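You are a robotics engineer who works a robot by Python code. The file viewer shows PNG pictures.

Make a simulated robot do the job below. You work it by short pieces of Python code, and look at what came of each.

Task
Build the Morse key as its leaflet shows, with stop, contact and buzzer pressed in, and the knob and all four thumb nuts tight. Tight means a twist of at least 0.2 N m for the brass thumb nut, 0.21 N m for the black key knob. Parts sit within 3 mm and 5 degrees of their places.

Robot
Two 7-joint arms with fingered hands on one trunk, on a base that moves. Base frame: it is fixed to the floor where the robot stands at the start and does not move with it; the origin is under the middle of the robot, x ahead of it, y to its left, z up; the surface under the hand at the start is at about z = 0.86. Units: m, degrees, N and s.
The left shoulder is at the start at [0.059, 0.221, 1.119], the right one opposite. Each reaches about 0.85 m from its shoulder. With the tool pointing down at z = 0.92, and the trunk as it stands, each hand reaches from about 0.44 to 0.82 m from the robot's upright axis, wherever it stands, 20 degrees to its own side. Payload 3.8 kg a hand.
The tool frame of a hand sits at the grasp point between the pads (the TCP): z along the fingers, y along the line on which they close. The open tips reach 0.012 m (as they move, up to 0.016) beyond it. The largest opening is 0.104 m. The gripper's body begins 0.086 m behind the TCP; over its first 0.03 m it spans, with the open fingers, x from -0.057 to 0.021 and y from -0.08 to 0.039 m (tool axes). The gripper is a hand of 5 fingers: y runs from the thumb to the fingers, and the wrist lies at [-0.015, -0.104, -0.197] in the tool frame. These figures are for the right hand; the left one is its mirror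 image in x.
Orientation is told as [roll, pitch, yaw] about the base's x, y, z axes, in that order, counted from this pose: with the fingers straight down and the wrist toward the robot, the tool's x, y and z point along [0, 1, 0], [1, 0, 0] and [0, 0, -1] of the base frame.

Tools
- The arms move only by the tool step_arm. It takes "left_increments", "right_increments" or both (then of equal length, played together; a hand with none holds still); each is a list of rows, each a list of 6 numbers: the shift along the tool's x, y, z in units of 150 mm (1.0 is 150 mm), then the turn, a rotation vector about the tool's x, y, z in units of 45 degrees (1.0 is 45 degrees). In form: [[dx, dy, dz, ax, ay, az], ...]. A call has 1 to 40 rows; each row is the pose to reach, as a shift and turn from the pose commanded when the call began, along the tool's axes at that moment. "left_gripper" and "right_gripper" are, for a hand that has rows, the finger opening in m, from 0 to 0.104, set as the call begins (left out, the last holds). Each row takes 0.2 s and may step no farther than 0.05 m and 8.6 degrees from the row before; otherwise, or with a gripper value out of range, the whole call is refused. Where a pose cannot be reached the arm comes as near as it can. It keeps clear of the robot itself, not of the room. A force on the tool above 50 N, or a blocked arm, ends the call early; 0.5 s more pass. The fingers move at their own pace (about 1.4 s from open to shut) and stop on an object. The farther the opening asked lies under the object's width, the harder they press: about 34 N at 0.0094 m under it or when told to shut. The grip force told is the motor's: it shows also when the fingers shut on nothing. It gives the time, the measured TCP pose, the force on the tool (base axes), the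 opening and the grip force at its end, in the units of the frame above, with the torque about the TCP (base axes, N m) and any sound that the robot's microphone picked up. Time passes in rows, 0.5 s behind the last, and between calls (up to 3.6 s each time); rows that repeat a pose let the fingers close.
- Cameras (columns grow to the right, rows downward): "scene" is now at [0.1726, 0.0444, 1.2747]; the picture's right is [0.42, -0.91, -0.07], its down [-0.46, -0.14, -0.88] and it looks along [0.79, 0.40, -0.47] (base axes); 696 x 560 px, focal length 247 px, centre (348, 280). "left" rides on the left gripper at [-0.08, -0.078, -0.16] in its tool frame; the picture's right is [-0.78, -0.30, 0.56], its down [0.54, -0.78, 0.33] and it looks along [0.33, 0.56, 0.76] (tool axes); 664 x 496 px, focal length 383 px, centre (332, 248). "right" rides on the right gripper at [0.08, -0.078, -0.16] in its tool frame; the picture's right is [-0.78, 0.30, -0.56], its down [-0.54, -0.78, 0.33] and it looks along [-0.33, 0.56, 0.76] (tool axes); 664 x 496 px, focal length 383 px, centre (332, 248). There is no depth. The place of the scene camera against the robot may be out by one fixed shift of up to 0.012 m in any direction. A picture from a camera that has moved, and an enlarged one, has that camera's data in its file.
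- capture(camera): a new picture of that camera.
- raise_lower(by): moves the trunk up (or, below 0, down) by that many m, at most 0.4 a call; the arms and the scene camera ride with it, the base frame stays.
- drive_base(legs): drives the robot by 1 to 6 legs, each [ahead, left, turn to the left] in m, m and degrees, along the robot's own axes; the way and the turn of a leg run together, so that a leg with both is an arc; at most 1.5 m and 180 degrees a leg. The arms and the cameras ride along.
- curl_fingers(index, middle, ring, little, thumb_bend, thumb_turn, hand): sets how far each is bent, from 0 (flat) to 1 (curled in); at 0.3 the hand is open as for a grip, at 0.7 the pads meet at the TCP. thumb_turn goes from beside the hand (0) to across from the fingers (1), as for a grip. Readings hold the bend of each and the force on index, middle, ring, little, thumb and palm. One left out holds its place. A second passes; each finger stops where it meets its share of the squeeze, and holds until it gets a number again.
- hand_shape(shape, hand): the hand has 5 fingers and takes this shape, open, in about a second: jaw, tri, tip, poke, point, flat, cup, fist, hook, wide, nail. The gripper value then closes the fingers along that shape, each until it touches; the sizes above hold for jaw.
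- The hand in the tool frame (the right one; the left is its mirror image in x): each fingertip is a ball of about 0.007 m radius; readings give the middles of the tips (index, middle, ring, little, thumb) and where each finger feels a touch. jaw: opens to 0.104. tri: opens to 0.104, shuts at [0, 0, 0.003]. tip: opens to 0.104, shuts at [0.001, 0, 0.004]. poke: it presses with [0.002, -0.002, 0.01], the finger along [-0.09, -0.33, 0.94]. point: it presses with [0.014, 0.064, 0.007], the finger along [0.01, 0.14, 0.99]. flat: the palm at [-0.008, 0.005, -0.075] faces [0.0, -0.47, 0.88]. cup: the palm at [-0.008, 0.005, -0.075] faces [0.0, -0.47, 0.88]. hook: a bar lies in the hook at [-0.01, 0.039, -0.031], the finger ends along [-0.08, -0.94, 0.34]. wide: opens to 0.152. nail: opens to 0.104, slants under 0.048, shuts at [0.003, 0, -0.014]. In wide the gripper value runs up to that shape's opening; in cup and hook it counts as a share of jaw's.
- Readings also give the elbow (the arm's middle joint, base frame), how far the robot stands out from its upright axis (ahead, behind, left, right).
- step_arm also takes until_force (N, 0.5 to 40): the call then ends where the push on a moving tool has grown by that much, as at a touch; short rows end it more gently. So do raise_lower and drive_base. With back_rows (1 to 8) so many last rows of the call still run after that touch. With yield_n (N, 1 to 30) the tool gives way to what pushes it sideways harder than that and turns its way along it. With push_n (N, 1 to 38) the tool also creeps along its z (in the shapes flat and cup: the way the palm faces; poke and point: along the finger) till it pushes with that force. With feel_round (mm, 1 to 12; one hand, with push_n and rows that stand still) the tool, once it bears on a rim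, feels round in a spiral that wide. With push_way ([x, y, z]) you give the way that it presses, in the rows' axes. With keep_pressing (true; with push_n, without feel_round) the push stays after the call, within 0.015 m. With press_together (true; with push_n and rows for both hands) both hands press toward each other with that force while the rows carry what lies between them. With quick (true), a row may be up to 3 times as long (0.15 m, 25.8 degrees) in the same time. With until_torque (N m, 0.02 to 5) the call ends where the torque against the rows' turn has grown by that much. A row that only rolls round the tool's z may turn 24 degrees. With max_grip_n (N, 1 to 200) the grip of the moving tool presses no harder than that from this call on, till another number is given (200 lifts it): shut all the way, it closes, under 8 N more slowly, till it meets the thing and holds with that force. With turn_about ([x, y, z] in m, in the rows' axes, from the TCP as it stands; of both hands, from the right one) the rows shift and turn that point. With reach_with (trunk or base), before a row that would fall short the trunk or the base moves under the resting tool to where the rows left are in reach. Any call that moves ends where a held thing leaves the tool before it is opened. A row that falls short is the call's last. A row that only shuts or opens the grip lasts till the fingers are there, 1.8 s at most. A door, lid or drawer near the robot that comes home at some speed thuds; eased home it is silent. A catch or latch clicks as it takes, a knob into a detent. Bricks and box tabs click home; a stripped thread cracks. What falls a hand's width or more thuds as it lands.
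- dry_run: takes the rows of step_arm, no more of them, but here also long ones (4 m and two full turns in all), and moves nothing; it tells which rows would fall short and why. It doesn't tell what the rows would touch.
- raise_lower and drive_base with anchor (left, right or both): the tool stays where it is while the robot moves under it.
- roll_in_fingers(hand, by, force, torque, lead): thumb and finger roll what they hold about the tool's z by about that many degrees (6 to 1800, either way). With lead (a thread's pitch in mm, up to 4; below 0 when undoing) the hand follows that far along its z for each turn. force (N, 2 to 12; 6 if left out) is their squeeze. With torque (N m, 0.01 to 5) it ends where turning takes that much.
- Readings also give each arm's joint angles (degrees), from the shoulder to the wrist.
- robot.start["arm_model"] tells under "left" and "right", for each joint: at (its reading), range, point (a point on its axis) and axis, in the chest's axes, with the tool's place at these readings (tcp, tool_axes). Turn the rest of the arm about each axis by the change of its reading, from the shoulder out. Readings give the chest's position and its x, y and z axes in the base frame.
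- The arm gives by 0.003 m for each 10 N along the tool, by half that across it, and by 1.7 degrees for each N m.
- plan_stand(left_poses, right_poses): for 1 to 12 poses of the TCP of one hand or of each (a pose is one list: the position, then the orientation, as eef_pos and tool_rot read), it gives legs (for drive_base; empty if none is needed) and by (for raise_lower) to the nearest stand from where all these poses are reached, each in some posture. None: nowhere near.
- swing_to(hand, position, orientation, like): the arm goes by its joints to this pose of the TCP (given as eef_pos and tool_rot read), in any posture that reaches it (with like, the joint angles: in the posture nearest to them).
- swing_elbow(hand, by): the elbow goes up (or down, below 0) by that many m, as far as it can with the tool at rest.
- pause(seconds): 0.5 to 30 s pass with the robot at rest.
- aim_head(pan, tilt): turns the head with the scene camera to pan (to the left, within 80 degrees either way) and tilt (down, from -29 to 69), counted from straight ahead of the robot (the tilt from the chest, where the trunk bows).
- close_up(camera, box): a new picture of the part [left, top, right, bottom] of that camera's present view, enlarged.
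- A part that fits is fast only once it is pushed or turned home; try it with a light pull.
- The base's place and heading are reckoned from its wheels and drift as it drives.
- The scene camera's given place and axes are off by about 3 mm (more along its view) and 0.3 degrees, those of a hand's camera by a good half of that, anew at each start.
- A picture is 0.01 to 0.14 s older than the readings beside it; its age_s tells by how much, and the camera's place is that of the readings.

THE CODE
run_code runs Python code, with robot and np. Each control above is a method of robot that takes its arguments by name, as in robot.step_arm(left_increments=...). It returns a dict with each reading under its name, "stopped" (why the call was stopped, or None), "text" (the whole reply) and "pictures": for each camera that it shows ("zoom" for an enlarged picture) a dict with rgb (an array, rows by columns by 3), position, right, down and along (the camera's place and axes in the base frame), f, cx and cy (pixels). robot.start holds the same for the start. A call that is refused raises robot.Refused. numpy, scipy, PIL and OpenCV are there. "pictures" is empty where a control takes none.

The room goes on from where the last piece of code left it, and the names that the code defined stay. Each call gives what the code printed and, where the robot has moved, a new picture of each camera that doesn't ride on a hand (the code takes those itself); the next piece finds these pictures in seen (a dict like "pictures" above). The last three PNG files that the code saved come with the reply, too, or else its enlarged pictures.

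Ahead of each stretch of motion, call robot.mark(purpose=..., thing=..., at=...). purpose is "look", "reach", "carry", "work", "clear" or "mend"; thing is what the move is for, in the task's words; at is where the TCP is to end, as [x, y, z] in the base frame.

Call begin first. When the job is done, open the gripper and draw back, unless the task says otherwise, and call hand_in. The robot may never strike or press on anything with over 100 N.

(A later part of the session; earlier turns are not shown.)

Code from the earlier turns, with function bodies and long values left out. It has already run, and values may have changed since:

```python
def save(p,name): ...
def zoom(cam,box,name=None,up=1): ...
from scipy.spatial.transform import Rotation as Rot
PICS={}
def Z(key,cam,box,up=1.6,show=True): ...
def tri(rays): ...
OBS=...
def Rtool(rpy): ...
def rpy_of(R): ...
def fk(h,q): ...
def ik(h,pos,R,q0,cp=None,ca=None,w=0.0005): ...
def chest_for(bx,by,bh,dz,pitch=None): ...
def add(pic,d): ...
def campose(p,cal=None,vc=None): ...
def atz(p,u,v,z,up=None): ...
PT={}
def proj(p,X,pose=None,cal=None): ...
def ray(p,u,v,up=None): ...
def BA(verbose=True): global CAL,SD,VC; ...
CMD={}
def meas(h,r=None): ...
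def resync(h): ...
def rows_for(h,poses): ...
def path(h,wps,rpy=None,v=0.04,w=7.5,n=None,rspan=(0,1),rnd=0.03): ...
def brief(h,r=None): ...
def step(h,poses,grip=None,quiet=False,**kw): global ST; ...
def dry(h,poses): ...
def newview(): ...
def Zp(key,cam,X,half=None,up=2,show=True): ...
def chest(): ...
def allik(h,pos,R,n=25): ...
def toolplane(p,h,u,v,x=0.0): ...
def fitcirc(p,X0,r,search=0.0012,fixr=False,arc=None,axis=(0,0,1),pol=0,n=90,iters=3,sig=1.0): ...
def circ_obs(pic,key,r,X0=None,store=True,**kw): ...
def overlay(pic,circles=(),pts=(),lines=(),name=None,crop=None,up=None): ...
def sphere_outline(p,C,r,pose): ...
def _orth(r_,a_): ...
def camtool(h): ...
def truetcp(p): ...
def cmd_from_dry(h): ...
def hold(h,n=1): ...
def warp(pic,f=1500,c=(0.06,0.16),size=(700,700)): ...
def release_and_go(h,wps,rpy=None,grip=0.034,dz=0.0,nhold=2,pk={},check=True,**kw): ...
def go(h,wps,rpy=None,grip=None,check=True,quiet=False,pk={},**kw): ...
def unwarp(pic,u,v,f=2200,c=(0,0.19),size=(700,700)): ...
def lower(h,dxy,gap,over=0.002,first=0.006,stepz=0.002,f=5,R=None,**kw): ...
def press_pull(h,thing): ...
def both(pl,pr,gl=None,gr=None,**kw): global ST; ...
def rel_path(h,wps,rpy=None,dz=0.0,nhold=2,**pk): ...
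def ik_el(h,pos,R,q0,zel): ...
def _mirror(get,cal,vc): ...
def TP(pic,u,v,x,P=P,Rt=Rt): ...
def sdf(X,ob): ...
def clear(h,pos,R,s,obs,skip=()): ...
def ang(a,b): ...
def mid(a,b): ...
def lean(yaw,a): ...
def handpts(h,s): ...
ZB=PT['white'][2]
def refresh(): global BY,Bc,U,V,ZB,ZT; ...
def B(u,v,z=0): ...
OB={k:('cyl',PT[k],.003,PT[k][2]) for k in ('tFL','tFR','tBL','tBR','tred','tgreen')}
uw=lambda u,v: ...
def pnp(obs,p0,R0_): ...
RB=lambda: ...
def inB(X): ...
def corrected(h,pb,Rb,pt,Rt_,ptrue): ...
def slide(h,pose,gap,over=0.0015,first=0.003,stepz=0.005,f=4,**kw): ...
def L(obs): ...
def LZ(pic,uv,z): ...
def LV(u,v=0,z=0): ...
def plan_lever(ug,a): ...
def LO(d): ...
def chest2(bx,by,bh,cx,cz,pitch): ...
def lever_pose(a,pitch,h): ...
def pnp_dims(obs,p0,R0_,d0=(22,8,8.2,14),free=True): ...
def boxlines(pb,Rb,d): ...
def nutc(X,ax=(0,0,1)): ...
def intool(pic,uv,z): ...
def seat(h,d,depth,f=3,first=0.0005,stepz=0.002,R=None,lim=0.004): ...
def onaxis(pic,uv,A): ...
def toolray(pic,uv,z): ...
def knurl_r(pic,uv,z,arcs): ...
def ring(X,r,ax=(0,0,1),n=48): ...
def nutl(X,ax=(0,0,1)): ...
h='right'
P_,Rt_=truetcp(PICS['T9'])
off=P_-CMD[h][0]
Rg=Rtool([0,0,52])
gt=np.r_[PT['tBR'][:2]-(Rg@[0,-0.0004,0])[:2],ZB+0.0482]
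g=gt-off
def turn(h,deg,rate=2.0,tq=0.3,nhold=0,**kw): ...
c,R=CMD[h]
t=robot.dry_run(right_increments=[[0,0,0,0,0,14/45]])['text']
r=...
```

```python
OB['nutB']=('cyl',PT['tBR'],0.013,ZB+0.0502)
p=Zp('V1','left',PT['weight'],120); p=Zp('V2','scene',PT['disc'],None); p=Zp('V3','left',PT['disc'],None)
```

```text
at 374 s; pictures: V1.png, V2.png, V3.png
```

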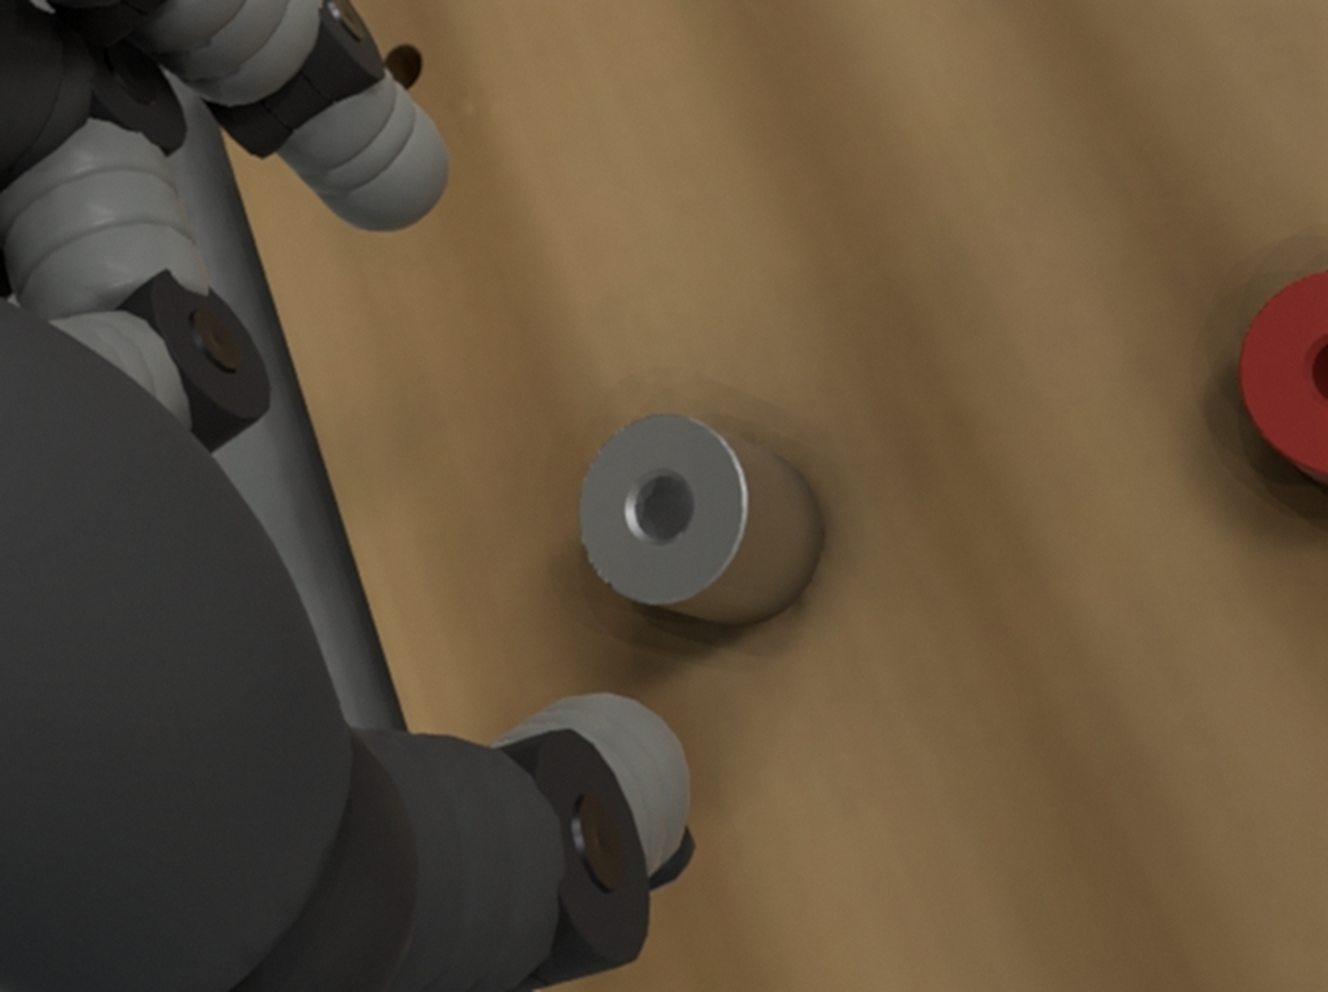

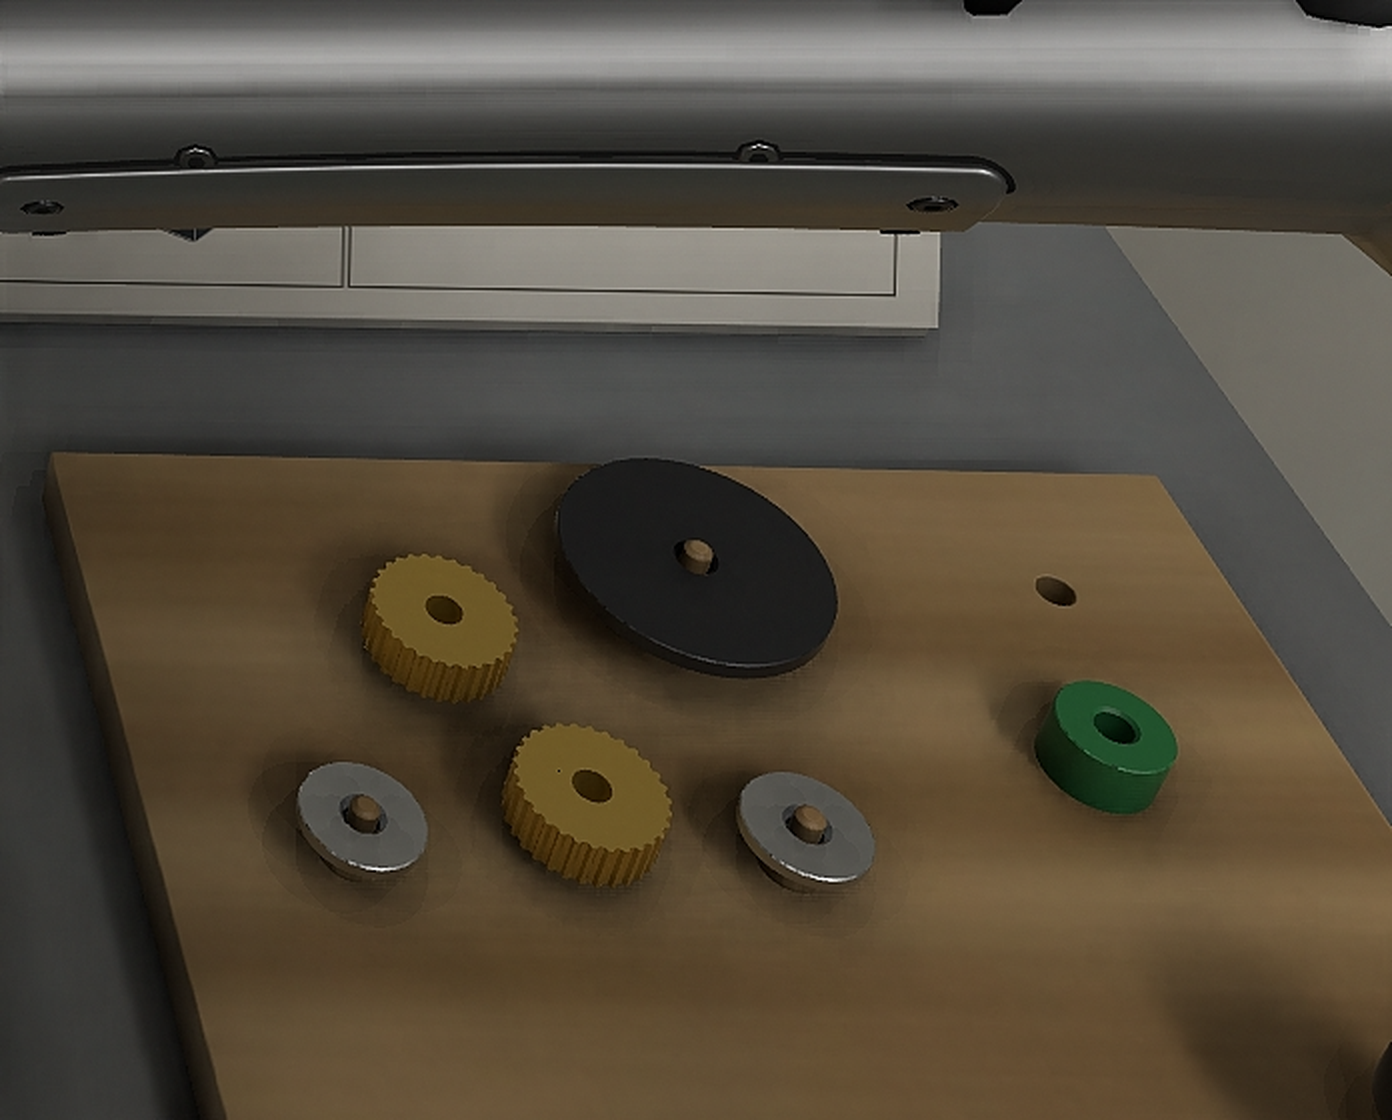

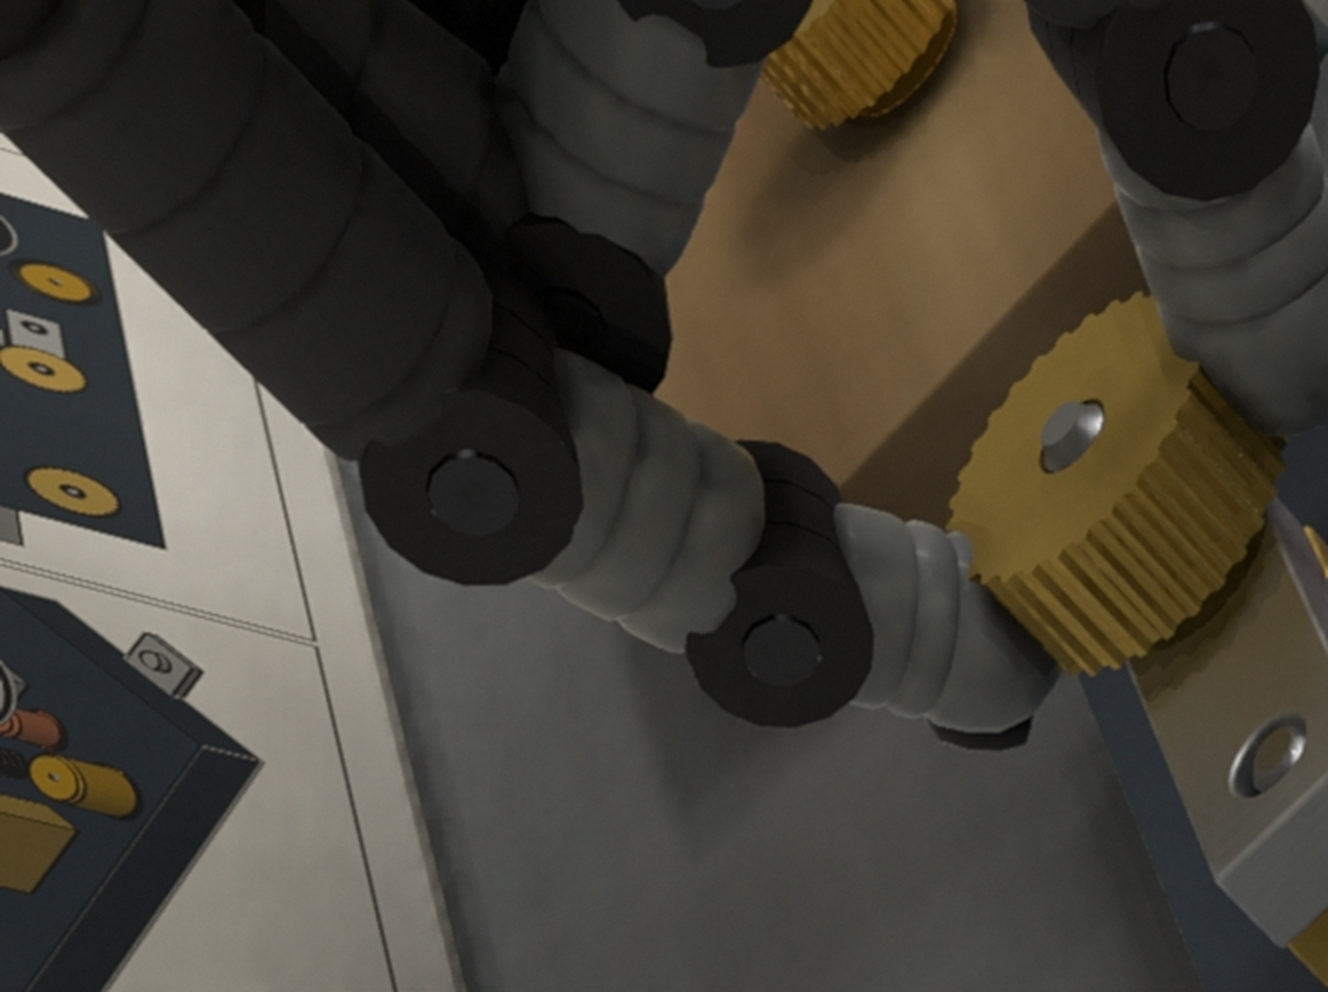

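```python
add('V1',dict(weight=(660,507),holeC=(402,66)))
add('V2',dict(nutA=(444,609),nutB=(592,786),gcol=(1116,725),rtBL=(54,453),rtBR=(1159,476)))
BA(False); refresh()
print(PT['weight'],fitcirc(PICS['V1'],PT['weight'],0.01,search=0.001))
for k,r0 in (('disc',0.025),('wash1',0.011),('wash2',0.011)):
    print(k,PT[k])
    for pic in OBS[k].keys():
        print('  ',pic,OBS[k][pic])
for z in (0.883,0.885,0.887):
    print(z,[ (pic,fitcirc(PICS[pic],np.r_[PT['disc'][:2],z],0.025,search=0.002,arc=[(-100,100)])) for pic in ('V2','b1','a1')])
overlay('V2',circles=[(PT['disc'],0.025),(PT['disc']-[0,0,0.003],0.025,(0,255,0)),(PT['wash1'],0.011),(PT['wash2'],0.011)],pts=[PT['disc'],PT['wash1'],PT['wash2']],crop=(250,420,950,920))
```

```text
[0.6087 0.5584 0.8938] (array([0.6086, 0.5585, 0.8938]), np.float64(0.010015223663017188), 0.7555555555555555)
disc [0.6891 0.014  0.8867]
   s_rt (621, 267)
   r_rt (765, 180)
   s2_rt (451, 248)
   a1 (508, 225)
   b1 (783, 397)
   a2 (208, 806)
   c2 (315, 584)
wash1 [0.6229 0.0867 0.8843]
   s_rt (171, 411)
   r_rt (277, 298)
   s2_rt (117, 503)
   b1 (328, 106)
   Q1 (1072, 300)
wash2 [0.6323 0.0093 0.8843]
   s_rt (634, 479)
   r_rt (659, 428)
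   s2_rt (559, 514)
   a1 (187, 456)
   b1 (495, 487)
   Q1 (1003, 957)
0.883 [('V2', (array([0.6927, 0.0126, 0.883 ]), np.float64(0.02495790555155079), 0.58)), ('b1', (array([0.6907, 0.0149, 0.883 ]), np.float64(0.02534043483610556), 0.76)), ('a1', (array([0.6903, 0.0139, 0.883 ]), np.float64(0.025366207511986268), 0.6))]
0.885 [('V2', (array([0.6909, 0.0135, 0.885 ]), np.float64(0.024818283223210377), 0.58)), ('b1', (array([0.6898, 0.0144, 0.885 ]), np.float64(0.025170196322996656), 0.76)), ('a1', (array([0.6896, 0.014 , 0.885 ]), np.float64(0.025213744753950693), 0.58))]
0.887 [('V2', (array([0.689 , 0.0145, 0.887 ]), np.float64(0.024708339985567117), 0.62)), ('b1', (array([0.6889, 0.014 , 0.887 ]), np.float64(0.024997428468377852), 0.76)), ('a1', (array([0.6888, 0.0141, 0.887 ]), np.float64(0.02504943576554968), 0.58))]
at 374 s; pictures: V2_o.png
```

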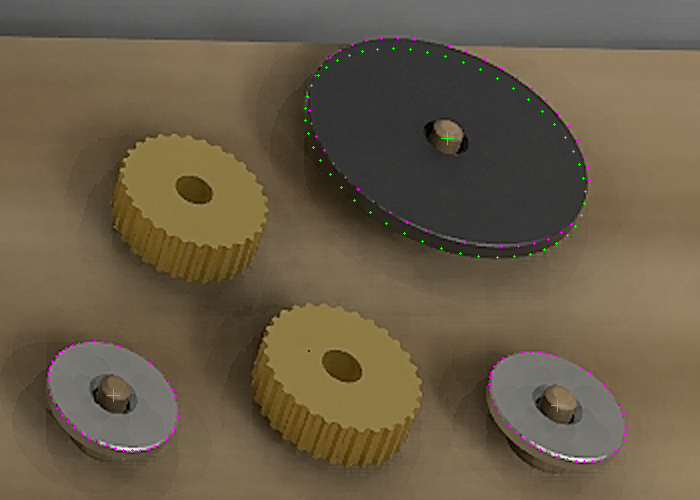

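```python
OR={k:('cyl',PT[k],r,PT[k][2]) for k,r in dict(nutA=.013,nutB=.013,wash1=.011,wash2=.011,disc=.025,knob=.017,gcol=.01).items()}
print([(y,clear('right',np.r_[PT['disc'][:2],0.889],Rtool([0,0,y]),0.0365,OR,skip=('disc',))) for y in (40,50,60,70,80,90)])
print([(y,clear('right',B(76.2,0,34),Rtool([0,0,y]),0.031,OB,skip=('lT',)),clear('right',B(76.2,0,34),Rtool([0,0,y]),0.037,OB,skip=('lT',))) for y in (30,40,50,60)])
print([(y,clear('left',B(-49.6,0,46.5),Rtool([0,0,y]),0.015,OB,skip=('lP',)),clear('left',B(-49.6,0,46.5),Rtool([0,0,y]),0.022,OB,skip=('lP',))) for y in (-100,-83,-65)])
```

```text
[(40, (np.float64(15.2), 'wash2')), (50, (np.float64(16.2), 'gcol')), (60, (np.float64(12.6), 'gcol')), (70, (np.float64(11.8), 'gcol')), (80, (np.float64(9.3), 'nutA')), (90, (np.float64(3.5), 'nutA'))]
[(30, (np.float64(14.4), 'lever'), (np.float64(20.1), 'lever')), (40, (np.float64(12.0), 'lever'), (np.float64(17.0), 'lever')), (50, (np.float64(8.6), 'lever'), (np.float64(11.8), 'nutB')), (60, (np.float64(4.6), 'lever'), (np.float64(7.6), 'nutB'))]
[(-100, (np.float64(3.9), 'nutF'), (np.float64(0.2), 'nutF')), (-83, (np.float64(6.0), 'lever'), (np.float64(6.0), 'lever')), (-65, (np.float64(6.0), 'lever'), (np.float64(6.0), 'lever'))]
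at 374 s; pictures: none, as the robot has not moved
```

```python
c=CMD['right'][0]; hov=np.r_[PT['disc'][:2]-[0.0008,0.0003],0.918]
pr=rel_path('right',[c+[0,0,0.048],np.r_[hov[:2],0.97],hov],[0,0,65],nhold=2,v=0.042,rspan=(0.1,0.9),rnd=0.025)
P_,Rt_=truetcp(PICS['V1']); off=P_-CMD['left'][0]; print('off',off)
W=np.array([0.60865,0.55845,0.8938]); g=np.r_[W[:2]-(Rt_@[0,-0.0005,0])[:2],W[2]-0.003]-off; print(g-CMD['left'][0])
assert np.linalg.norm((g-CMD['left'][0])[:2])<0.005
pl=hold('left',len(pr)-7)+path('left',[g],None,n=7)
robot.mark(purpose="reach",thing="grey weight",at=[float(x) for x in g])
r=both(pl,pr,gl=0.029,gr=0.040)
if r:
    r=step('left',hold('left'),grip=0.008,max_grip_n=10)
    p=Zp('V4','left',W,110); p=Zp('V5','right',PT['disc'],130)
```

```text
off [ 0.001  -0.0006  0.0001]
[-0.0007 -0.0001 -0.0443]
left t 379.2 pos [0.6083, 0.5592, 0.8907] rot [-0.2, -0.1, -83.1] F [0.0, -0.2, -0.2] T [0.0, 0.0, 0.03] w 0.0305 g 0.0 ff [0.0, 0.0, 0.0, 0.0, 0.1, 0.1] stop: None
   index [-0.0003, 0.0217, 0.0044] thumb [-0.0002, -0.0225, 0.0022] q [82.3, 49.4, -89.6, 63.6, 124.5, -73.1, -86.9]
   | left joints allow a turn about the tool's z of: [60.0, -240.0]
   | right joints allow a turn about the tool's z of: [210.0, -120.0]
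right [0.6881, 0.014, 0.9168] [0.1, 0.2, 64.8] [-0.7, -0.3, 0.2] [87.8, 64.5, -94.9, 86.4, 113.6, -49.6, -45.8]
left t 380.3 pos [0.6082, 0.5591, 0.8908] rot [-0.2, -0.1, -83.1] F [-0.6, 0.1, 0.2] T [0.02, 0.0, 0.01] w 0.0189 g 4.2 ff [4.3, 0.0, 0.1, 0.0, 4.3, 0.0] stop: None
   index [-0.0018, 0.0145, 0.0032] thumb [-0.0001, -0.0164, 0.0027] q [82.3, 49.4, -89.6, 63.6, 124.5, -73.1, -86.9]
   | left_mean force: [0.02, -0.04, 0.06]
   | left_touch: [[0.0005, 0.0089, 0.0027], -, -, -, [0.0014, -0.0101, 0.0031]]
   | right_mean force: [0.06, -0.18, 0.02]
   | left joints allow a turn about the tool's z of: [60.0, -240.0]
at 380 s; pictures: scene, V4.png, V5.png
```

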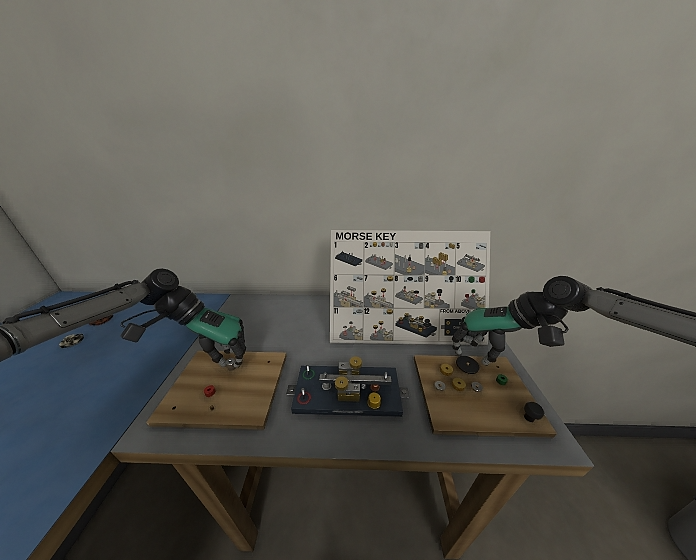

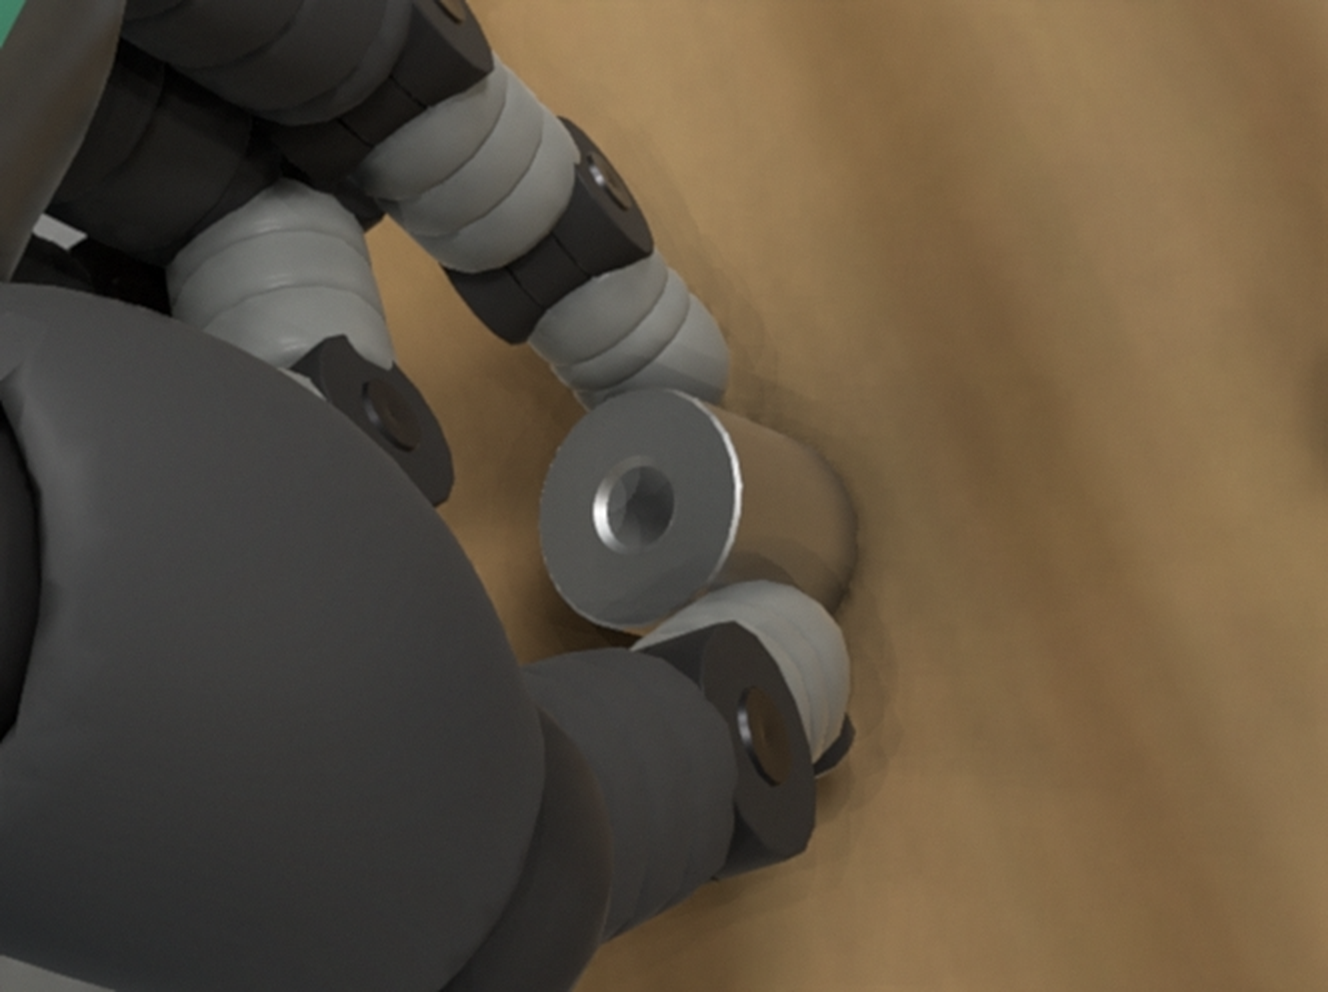

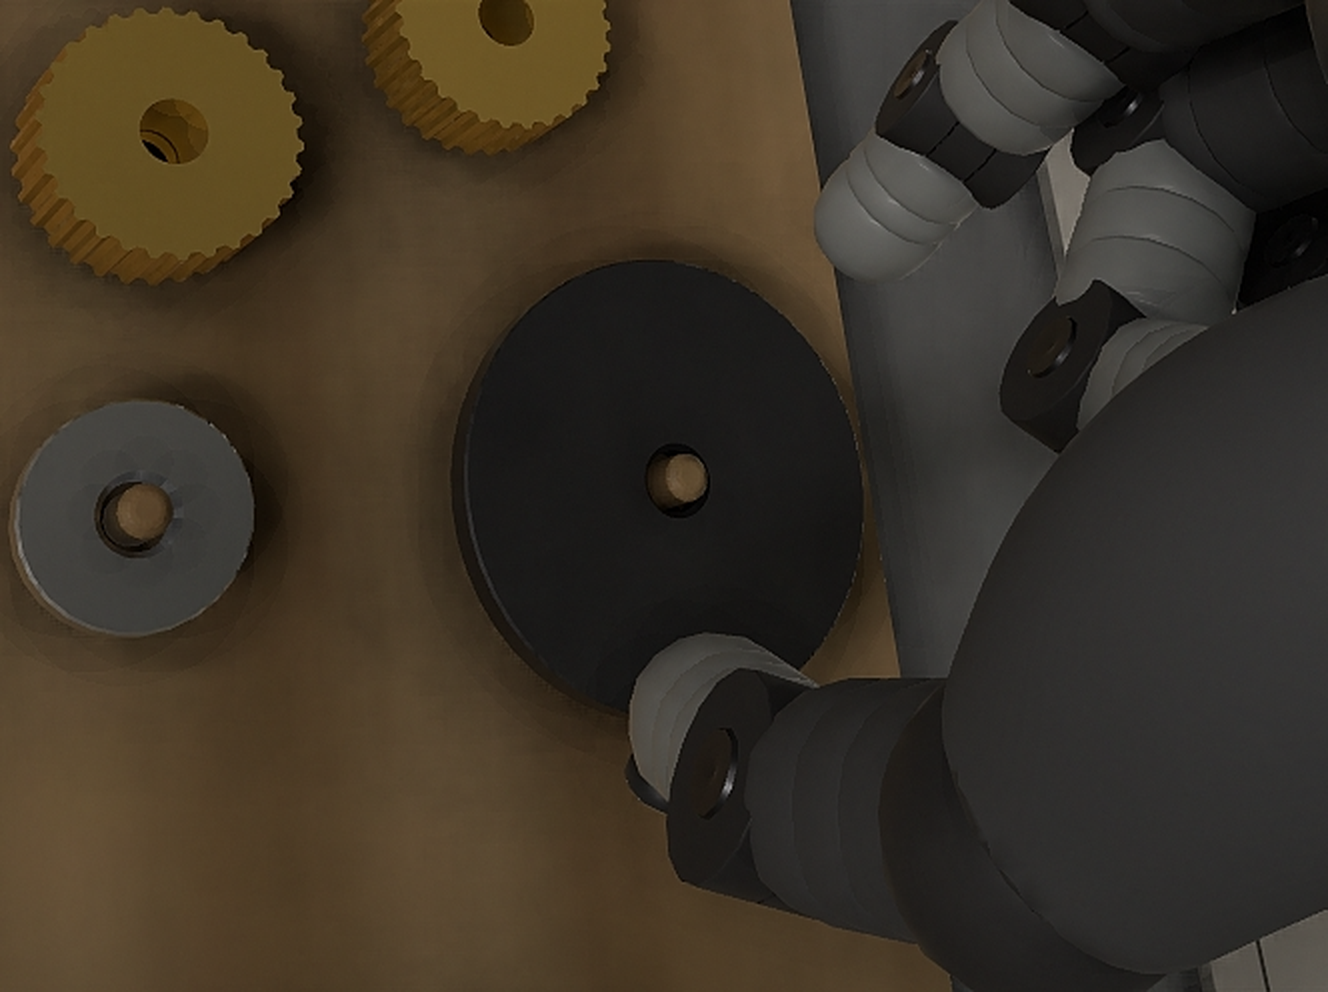

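```python
p=Zp('V6','scene',B(10,0,35),None); p=Zp('V7','right',B(20,0,40),75); p=Zp('V8','left',B(0,0,40),75)
```

```text
at 380 s; pictures: V6.png, V7.png, V8.png
```

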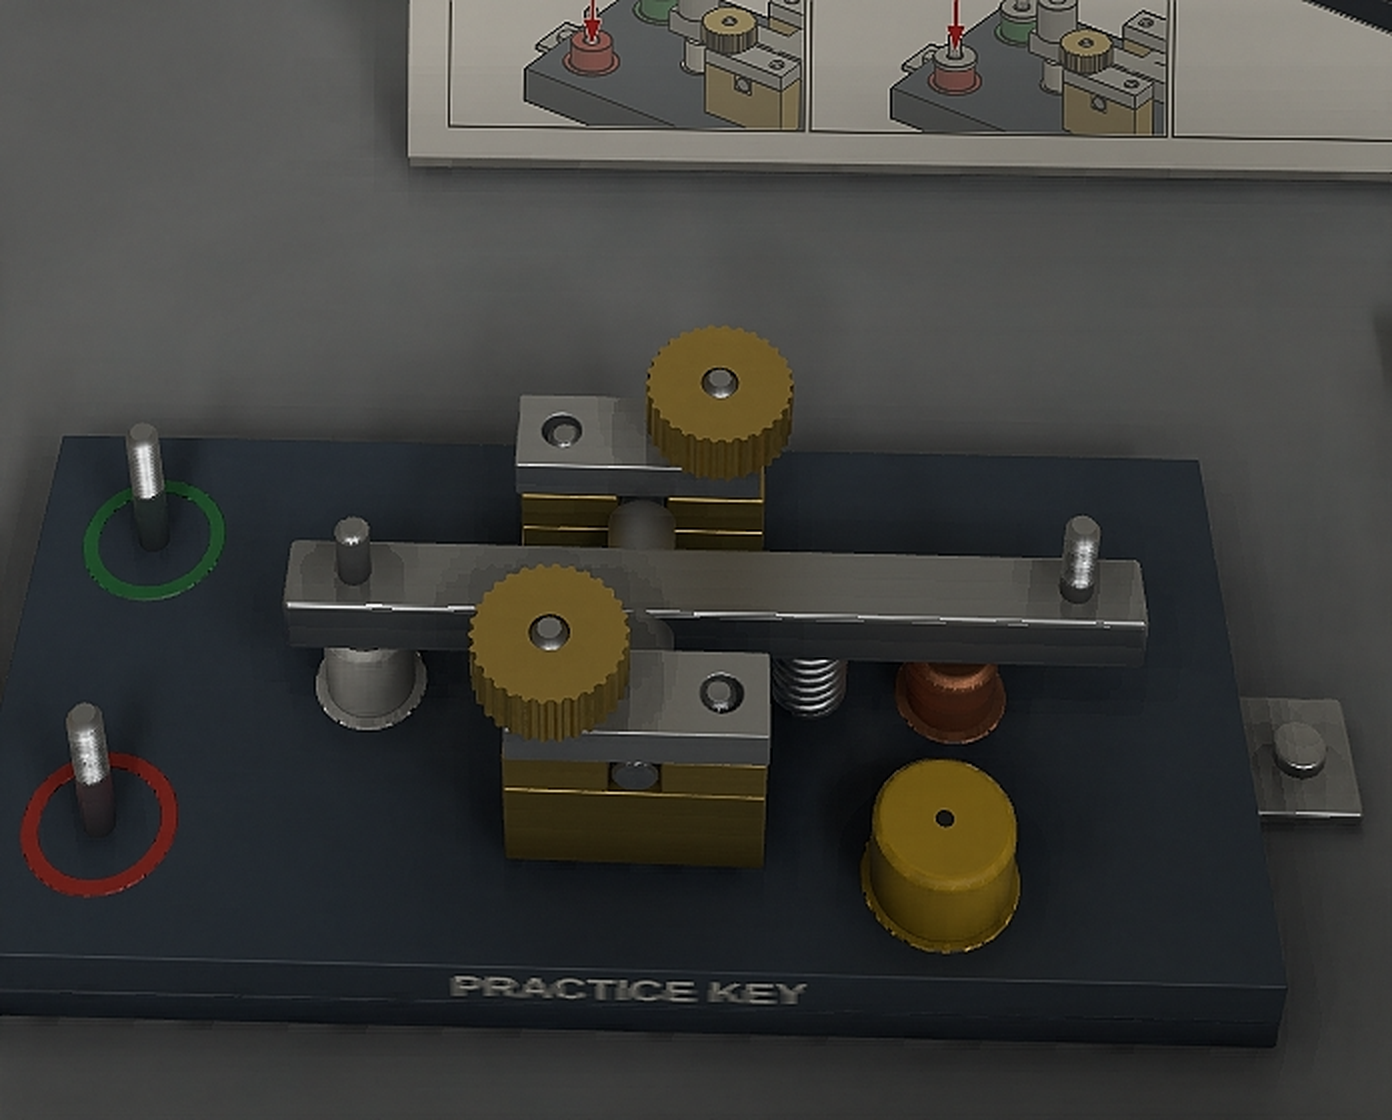

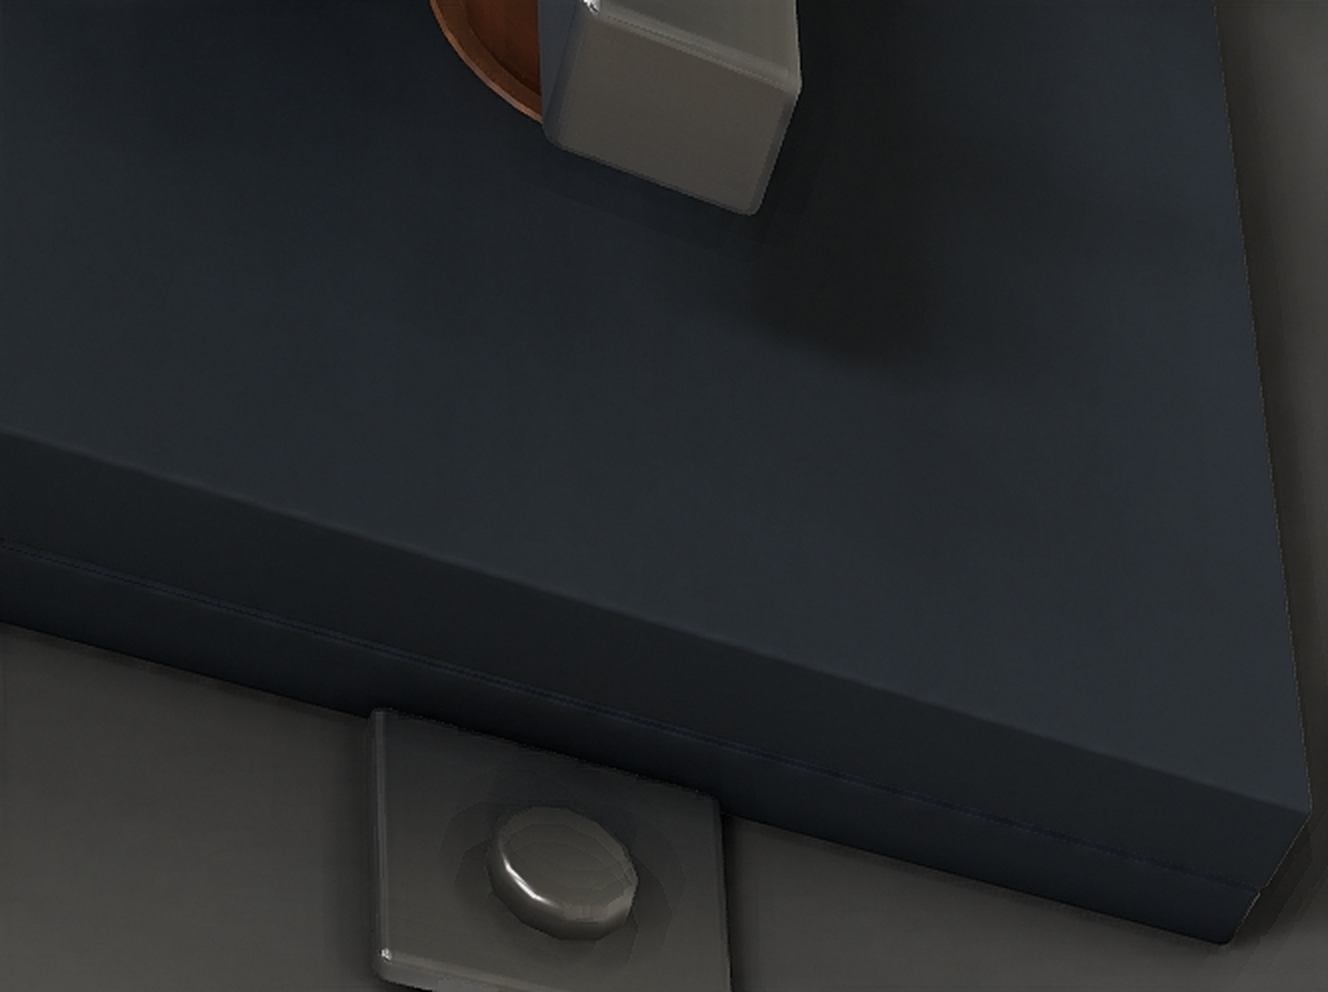

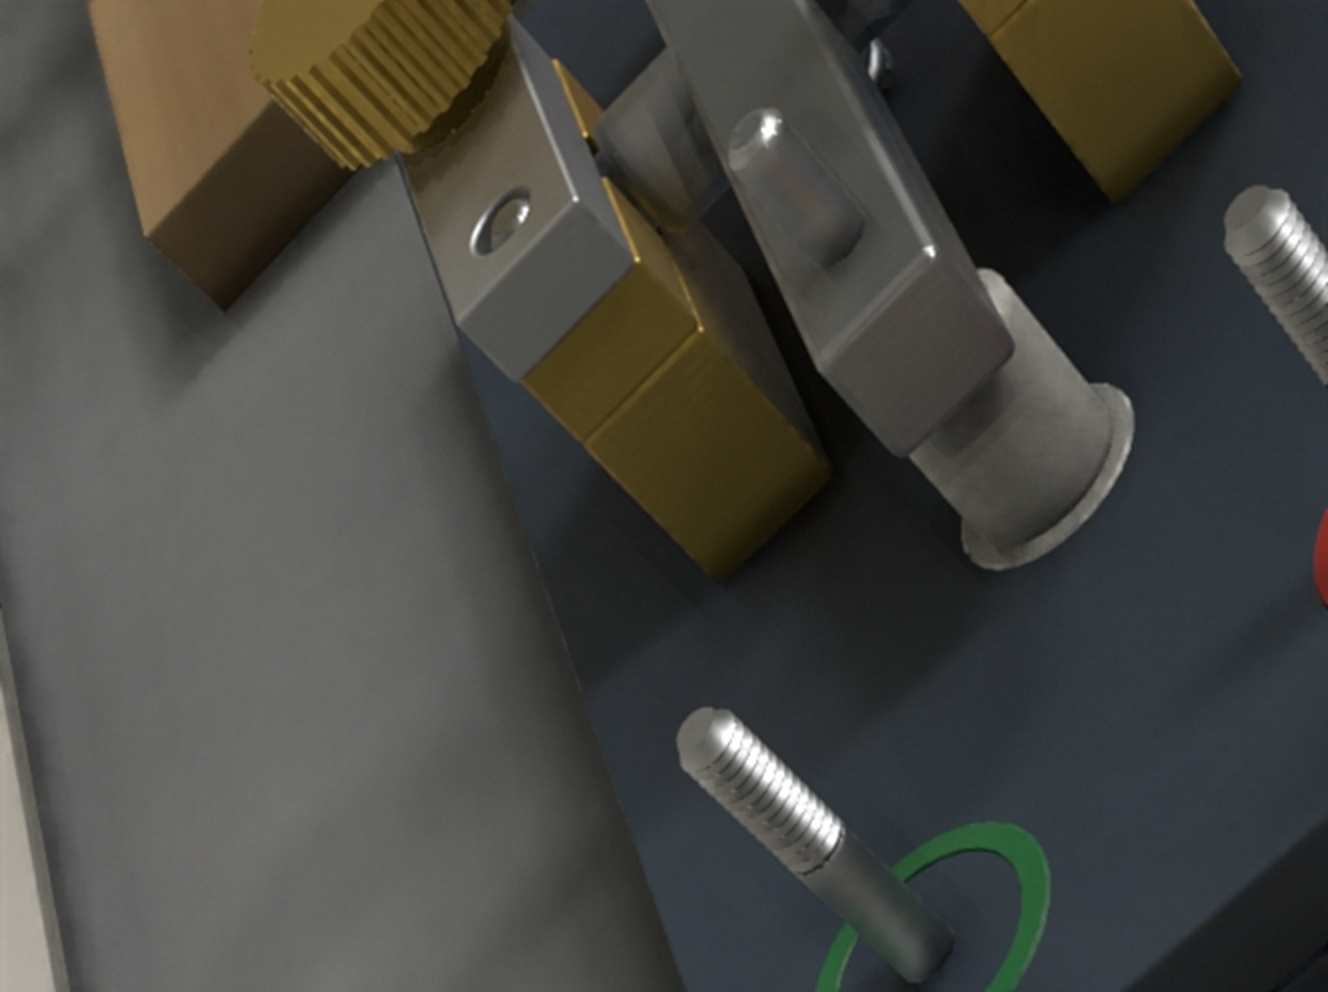

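```python
add('V6',dict(tFL=(549,630),tBR=(720,380),tFR=(718,694),tBL=(563,435),tred=(84,716),tgreen=(142,435),buzz2=(945,818),green=(154,541),red=(100,824),cBL=(63,437),cBR=(1198,461),cFR=(1286,989),lP2=(352,528),lT2=(1083,527)))
add('V8',dict(tred=(1249,212),tgreen=(699,735),lP2=(752,139),rtBL=(146,236)))
add('T4',dict(lP2=(329,726),lT2=(1059,725))); add('T3',dict(lP2=(534,168))); add('T6',dict(lP2=(538,139))); add('T9',dict(lP2=(529,129))); add('T7',dict(lP2=(1163,704)))
add('V5',dict(nutB=(174,131),wash2=(137,515),disc=(678,481)))
PT['lP2']=PT['lP'].copy(); PT['lT2']=PT['lT'].copy(); del OBS['lT2']; del PT['lT2']
BA(True); refresh()
print(inB(PT['lP2']),inB(PT['lP']),inB(PT['lT']), proj(PICS['V6'],PT['lT'])*2)
h='left'; c,R=CMD[h]
hov=np.r_[PT['lP2'][:2]-(R@[0,-0.0005,0])[:2]-[0.0006,-0.0009],PT['lP2'][2]+0.022]
robot.mark(purpose="carry",thing="grey weight",at=[float(x) for x in hov-[0,0,0.017]])
pp=[(c+[0,0,0.003],R),(c+[0,0,0.010],R)]
sv=CMD[h]; CMD[h]=pp[-1]
pp+=path(h,[c+[0,0,0.068],hov+[0,0.02,0.014],hov],None,v=0.04); CMD[h]=sv
t=robot.dry_run(left_increments=rows_for(h,pp))['text']; print(t[:30],len(pp))
if t.startswith('every row'):
    r=step(h,pp,grip=0.002,max_grip_n=10)
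    Xn=B(-49.6,0,50)
    p=Zp('W1','left',B(-35,-8,45),140); p=Zp('W2','scene',Xn,None)
```

```text
chi2 543.1 n 1644 par 699
scene [0.6 0.2 2.8] [-0.02  0.15  0.06] sd [1.6 2.6 2.2] intr [0.0016 0.002 ] [0.0019 0.0014]
left [ 0.1 -0.8 -0.2] [ 0.06 -0.1   0.2 ] sd [0.7 0.5 0.9] intr [-0.0006 -0.0023] [0.0023 0.0017]
right [-2.   0.2  2. ] [ 0.15 -0.03  0.07] sd [0.7 0.5 1. ] intr [-0.0031 -0.0007] [0.0019 0.0016]
shift [ 4.4 -2.5 -3.1] ep0 [ 0.0027  0.0035 -0.0013]
big: [('T6', 'tBL', 0.53), ('T9', 'tBL', 0.52), ('f3', 'leafBL', 0.56), ('l_lt', 'stop', 0.59), ('l_lt', 'ltBR', 0.7), ('m3', 'cBL', 0.82), ('s_board', 'tBR', 0.52)]
[-49.31   0.27  40.66] [-49.65   0.6   40.94] [76.24 -0.07 46.04] [1082.2827  526.4863]
every row is in reach
left fin 13
left t 383.3 pos [0.5878, 0.3305, 0.942] rot [-0.2, 0.1, -83.2] F [-0.4, 0.4, -0.7] T [-0.03, 0.0, 0.02] w 0.0157 g 4.7 ff [3.2, 0.1, 0.1, 0.0, 3.2, 0.1] stop: None
   index [-0.0001, 0.0138, 0.0038] thumb [-0.0001, -0.0164, 0.0027] q [90.2, 39.3, -93.2, 90.0, 114.1, -57.5, -50.4]
   | left_touch: [[0.0007, 0.0087, 0.0043], -, -, -, [0.001, -0.0101, 0.0029]]
   | left joints allow a turn about the tool's z of: [130.0, -200.0]
at 383 s; pictures: scene, W1.png, W2.png
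```

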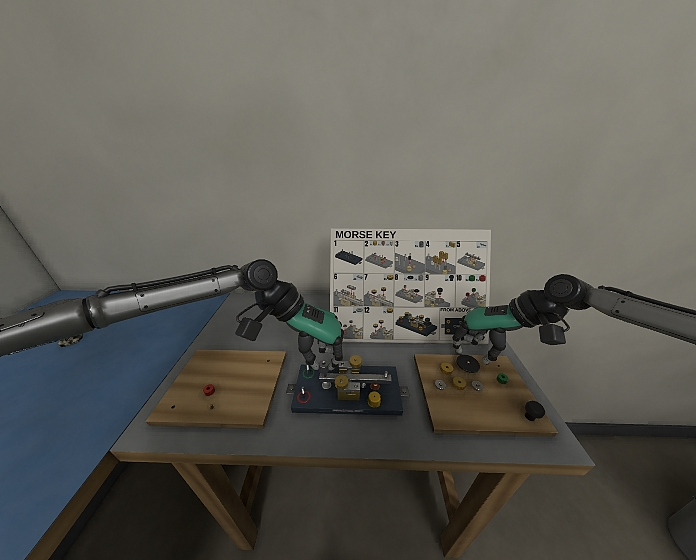

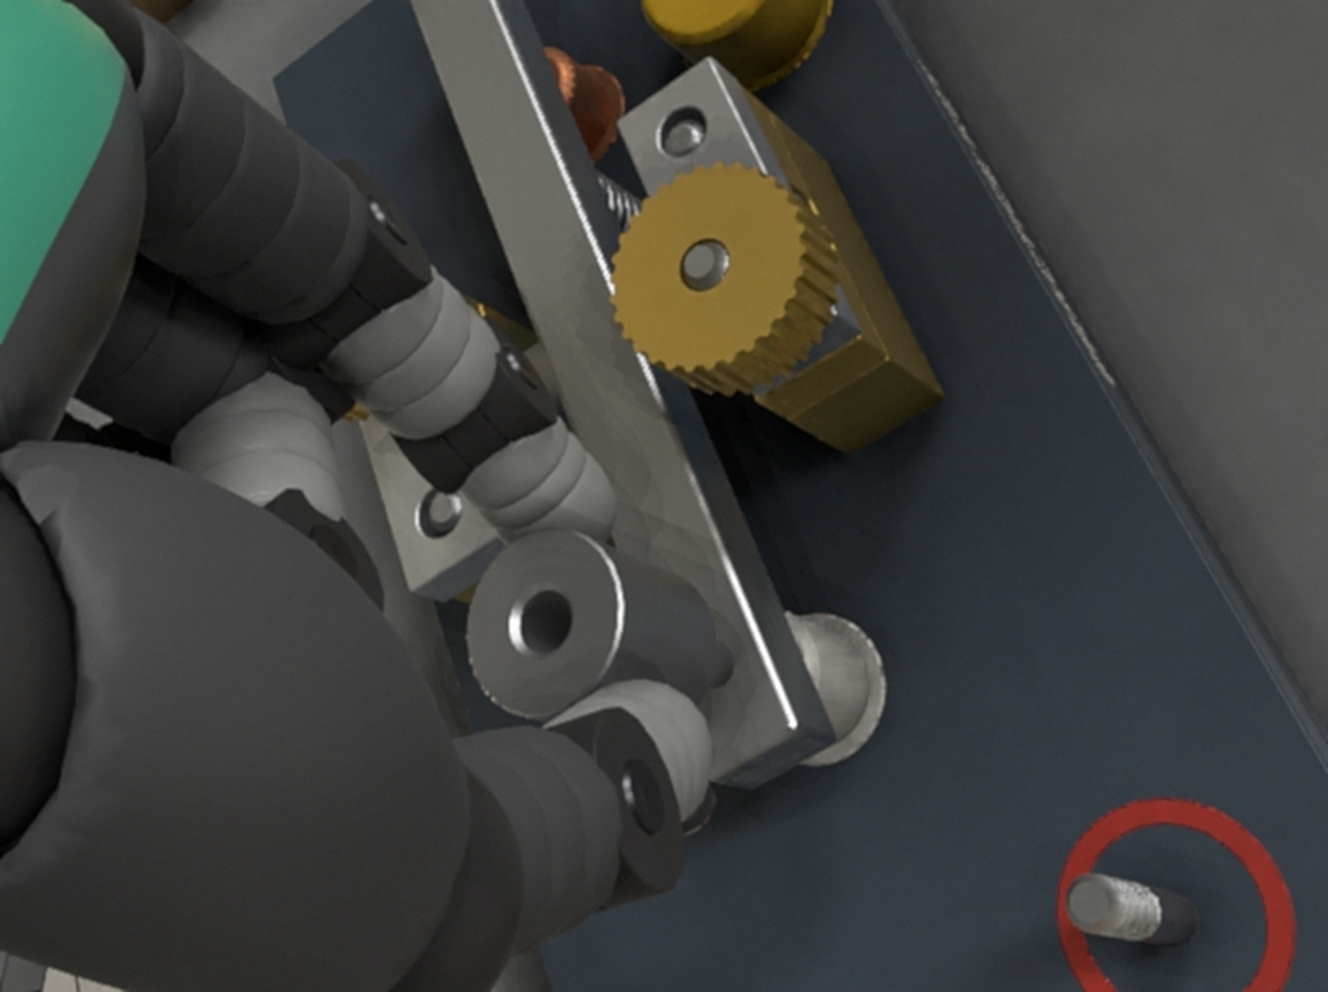

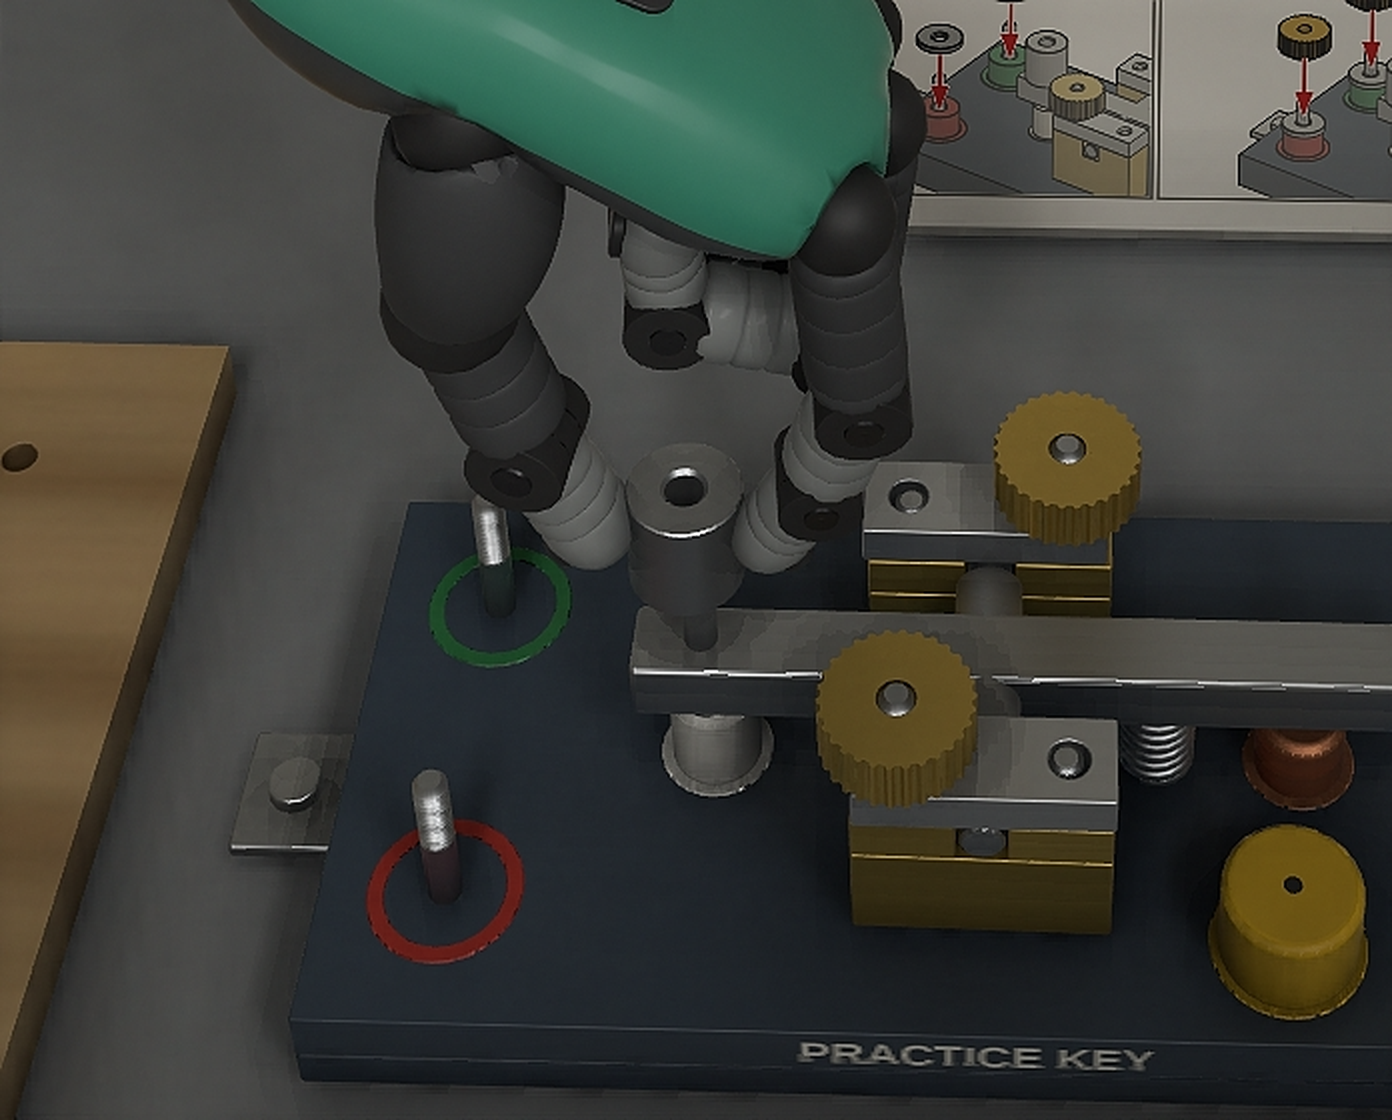

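```python
add('W1',dict(tFL=(701,264),tFR=(683,135),tBL=(442,514),tred=(1088,903),cBR=(274,80),w1=(541,622)))
add('W2',dict(tFL=(895,695),tBR=(1067,446),tFR=(1067,761),tBL=(909,500),tred=(430,782),buzz2=(1293,884),green=(500,607),red=(445,890),cBL=(409,503),cFL=(291,1019),ltBR=(229,347),w1=(685,485)))
PT['w1']=B(-49.5,0,66)
BA(False); refresh()
P_,Rt_=truetcp(PICS['W1']); print('w1',inB(PT['w1']),'in tool',Rt_.T@(PT['w1']-P_),'off',P_-CMD['left'][0],rpy_of(Rt_), inB(PT['lP2']))
def cyll(X,r,H,ax=(0,0,1),rh=0.004):
    ax=np.array(ax,float); return [ring(X,r,ax),ring(X,rh,ax),ring(X-ax*H,r,ax)]
overlay('W1',lines=cyll(PT['w1'],0.01,0.02),pts=[PT['lP2']],crop=(440*2,480*2,800*2,780*2),up=4)
overlay('W2',lines=cyll(PT['w1'],0.01,0.02),pts=[PT['lP2']],crop=(570*2,420*2,820*2,690*2),up=4)
```

```text
w1 [-50.79   1.2   67.02] in tool [ 0.0015 -0.0013 -0.0028] off [-0.0001 -0.0003  0.0016] [ -0.2307   0.0518 -83.1014] [-49.32   0.28  40.66]
at 383 s; pictures: W1_o.png, W2_o.png
```

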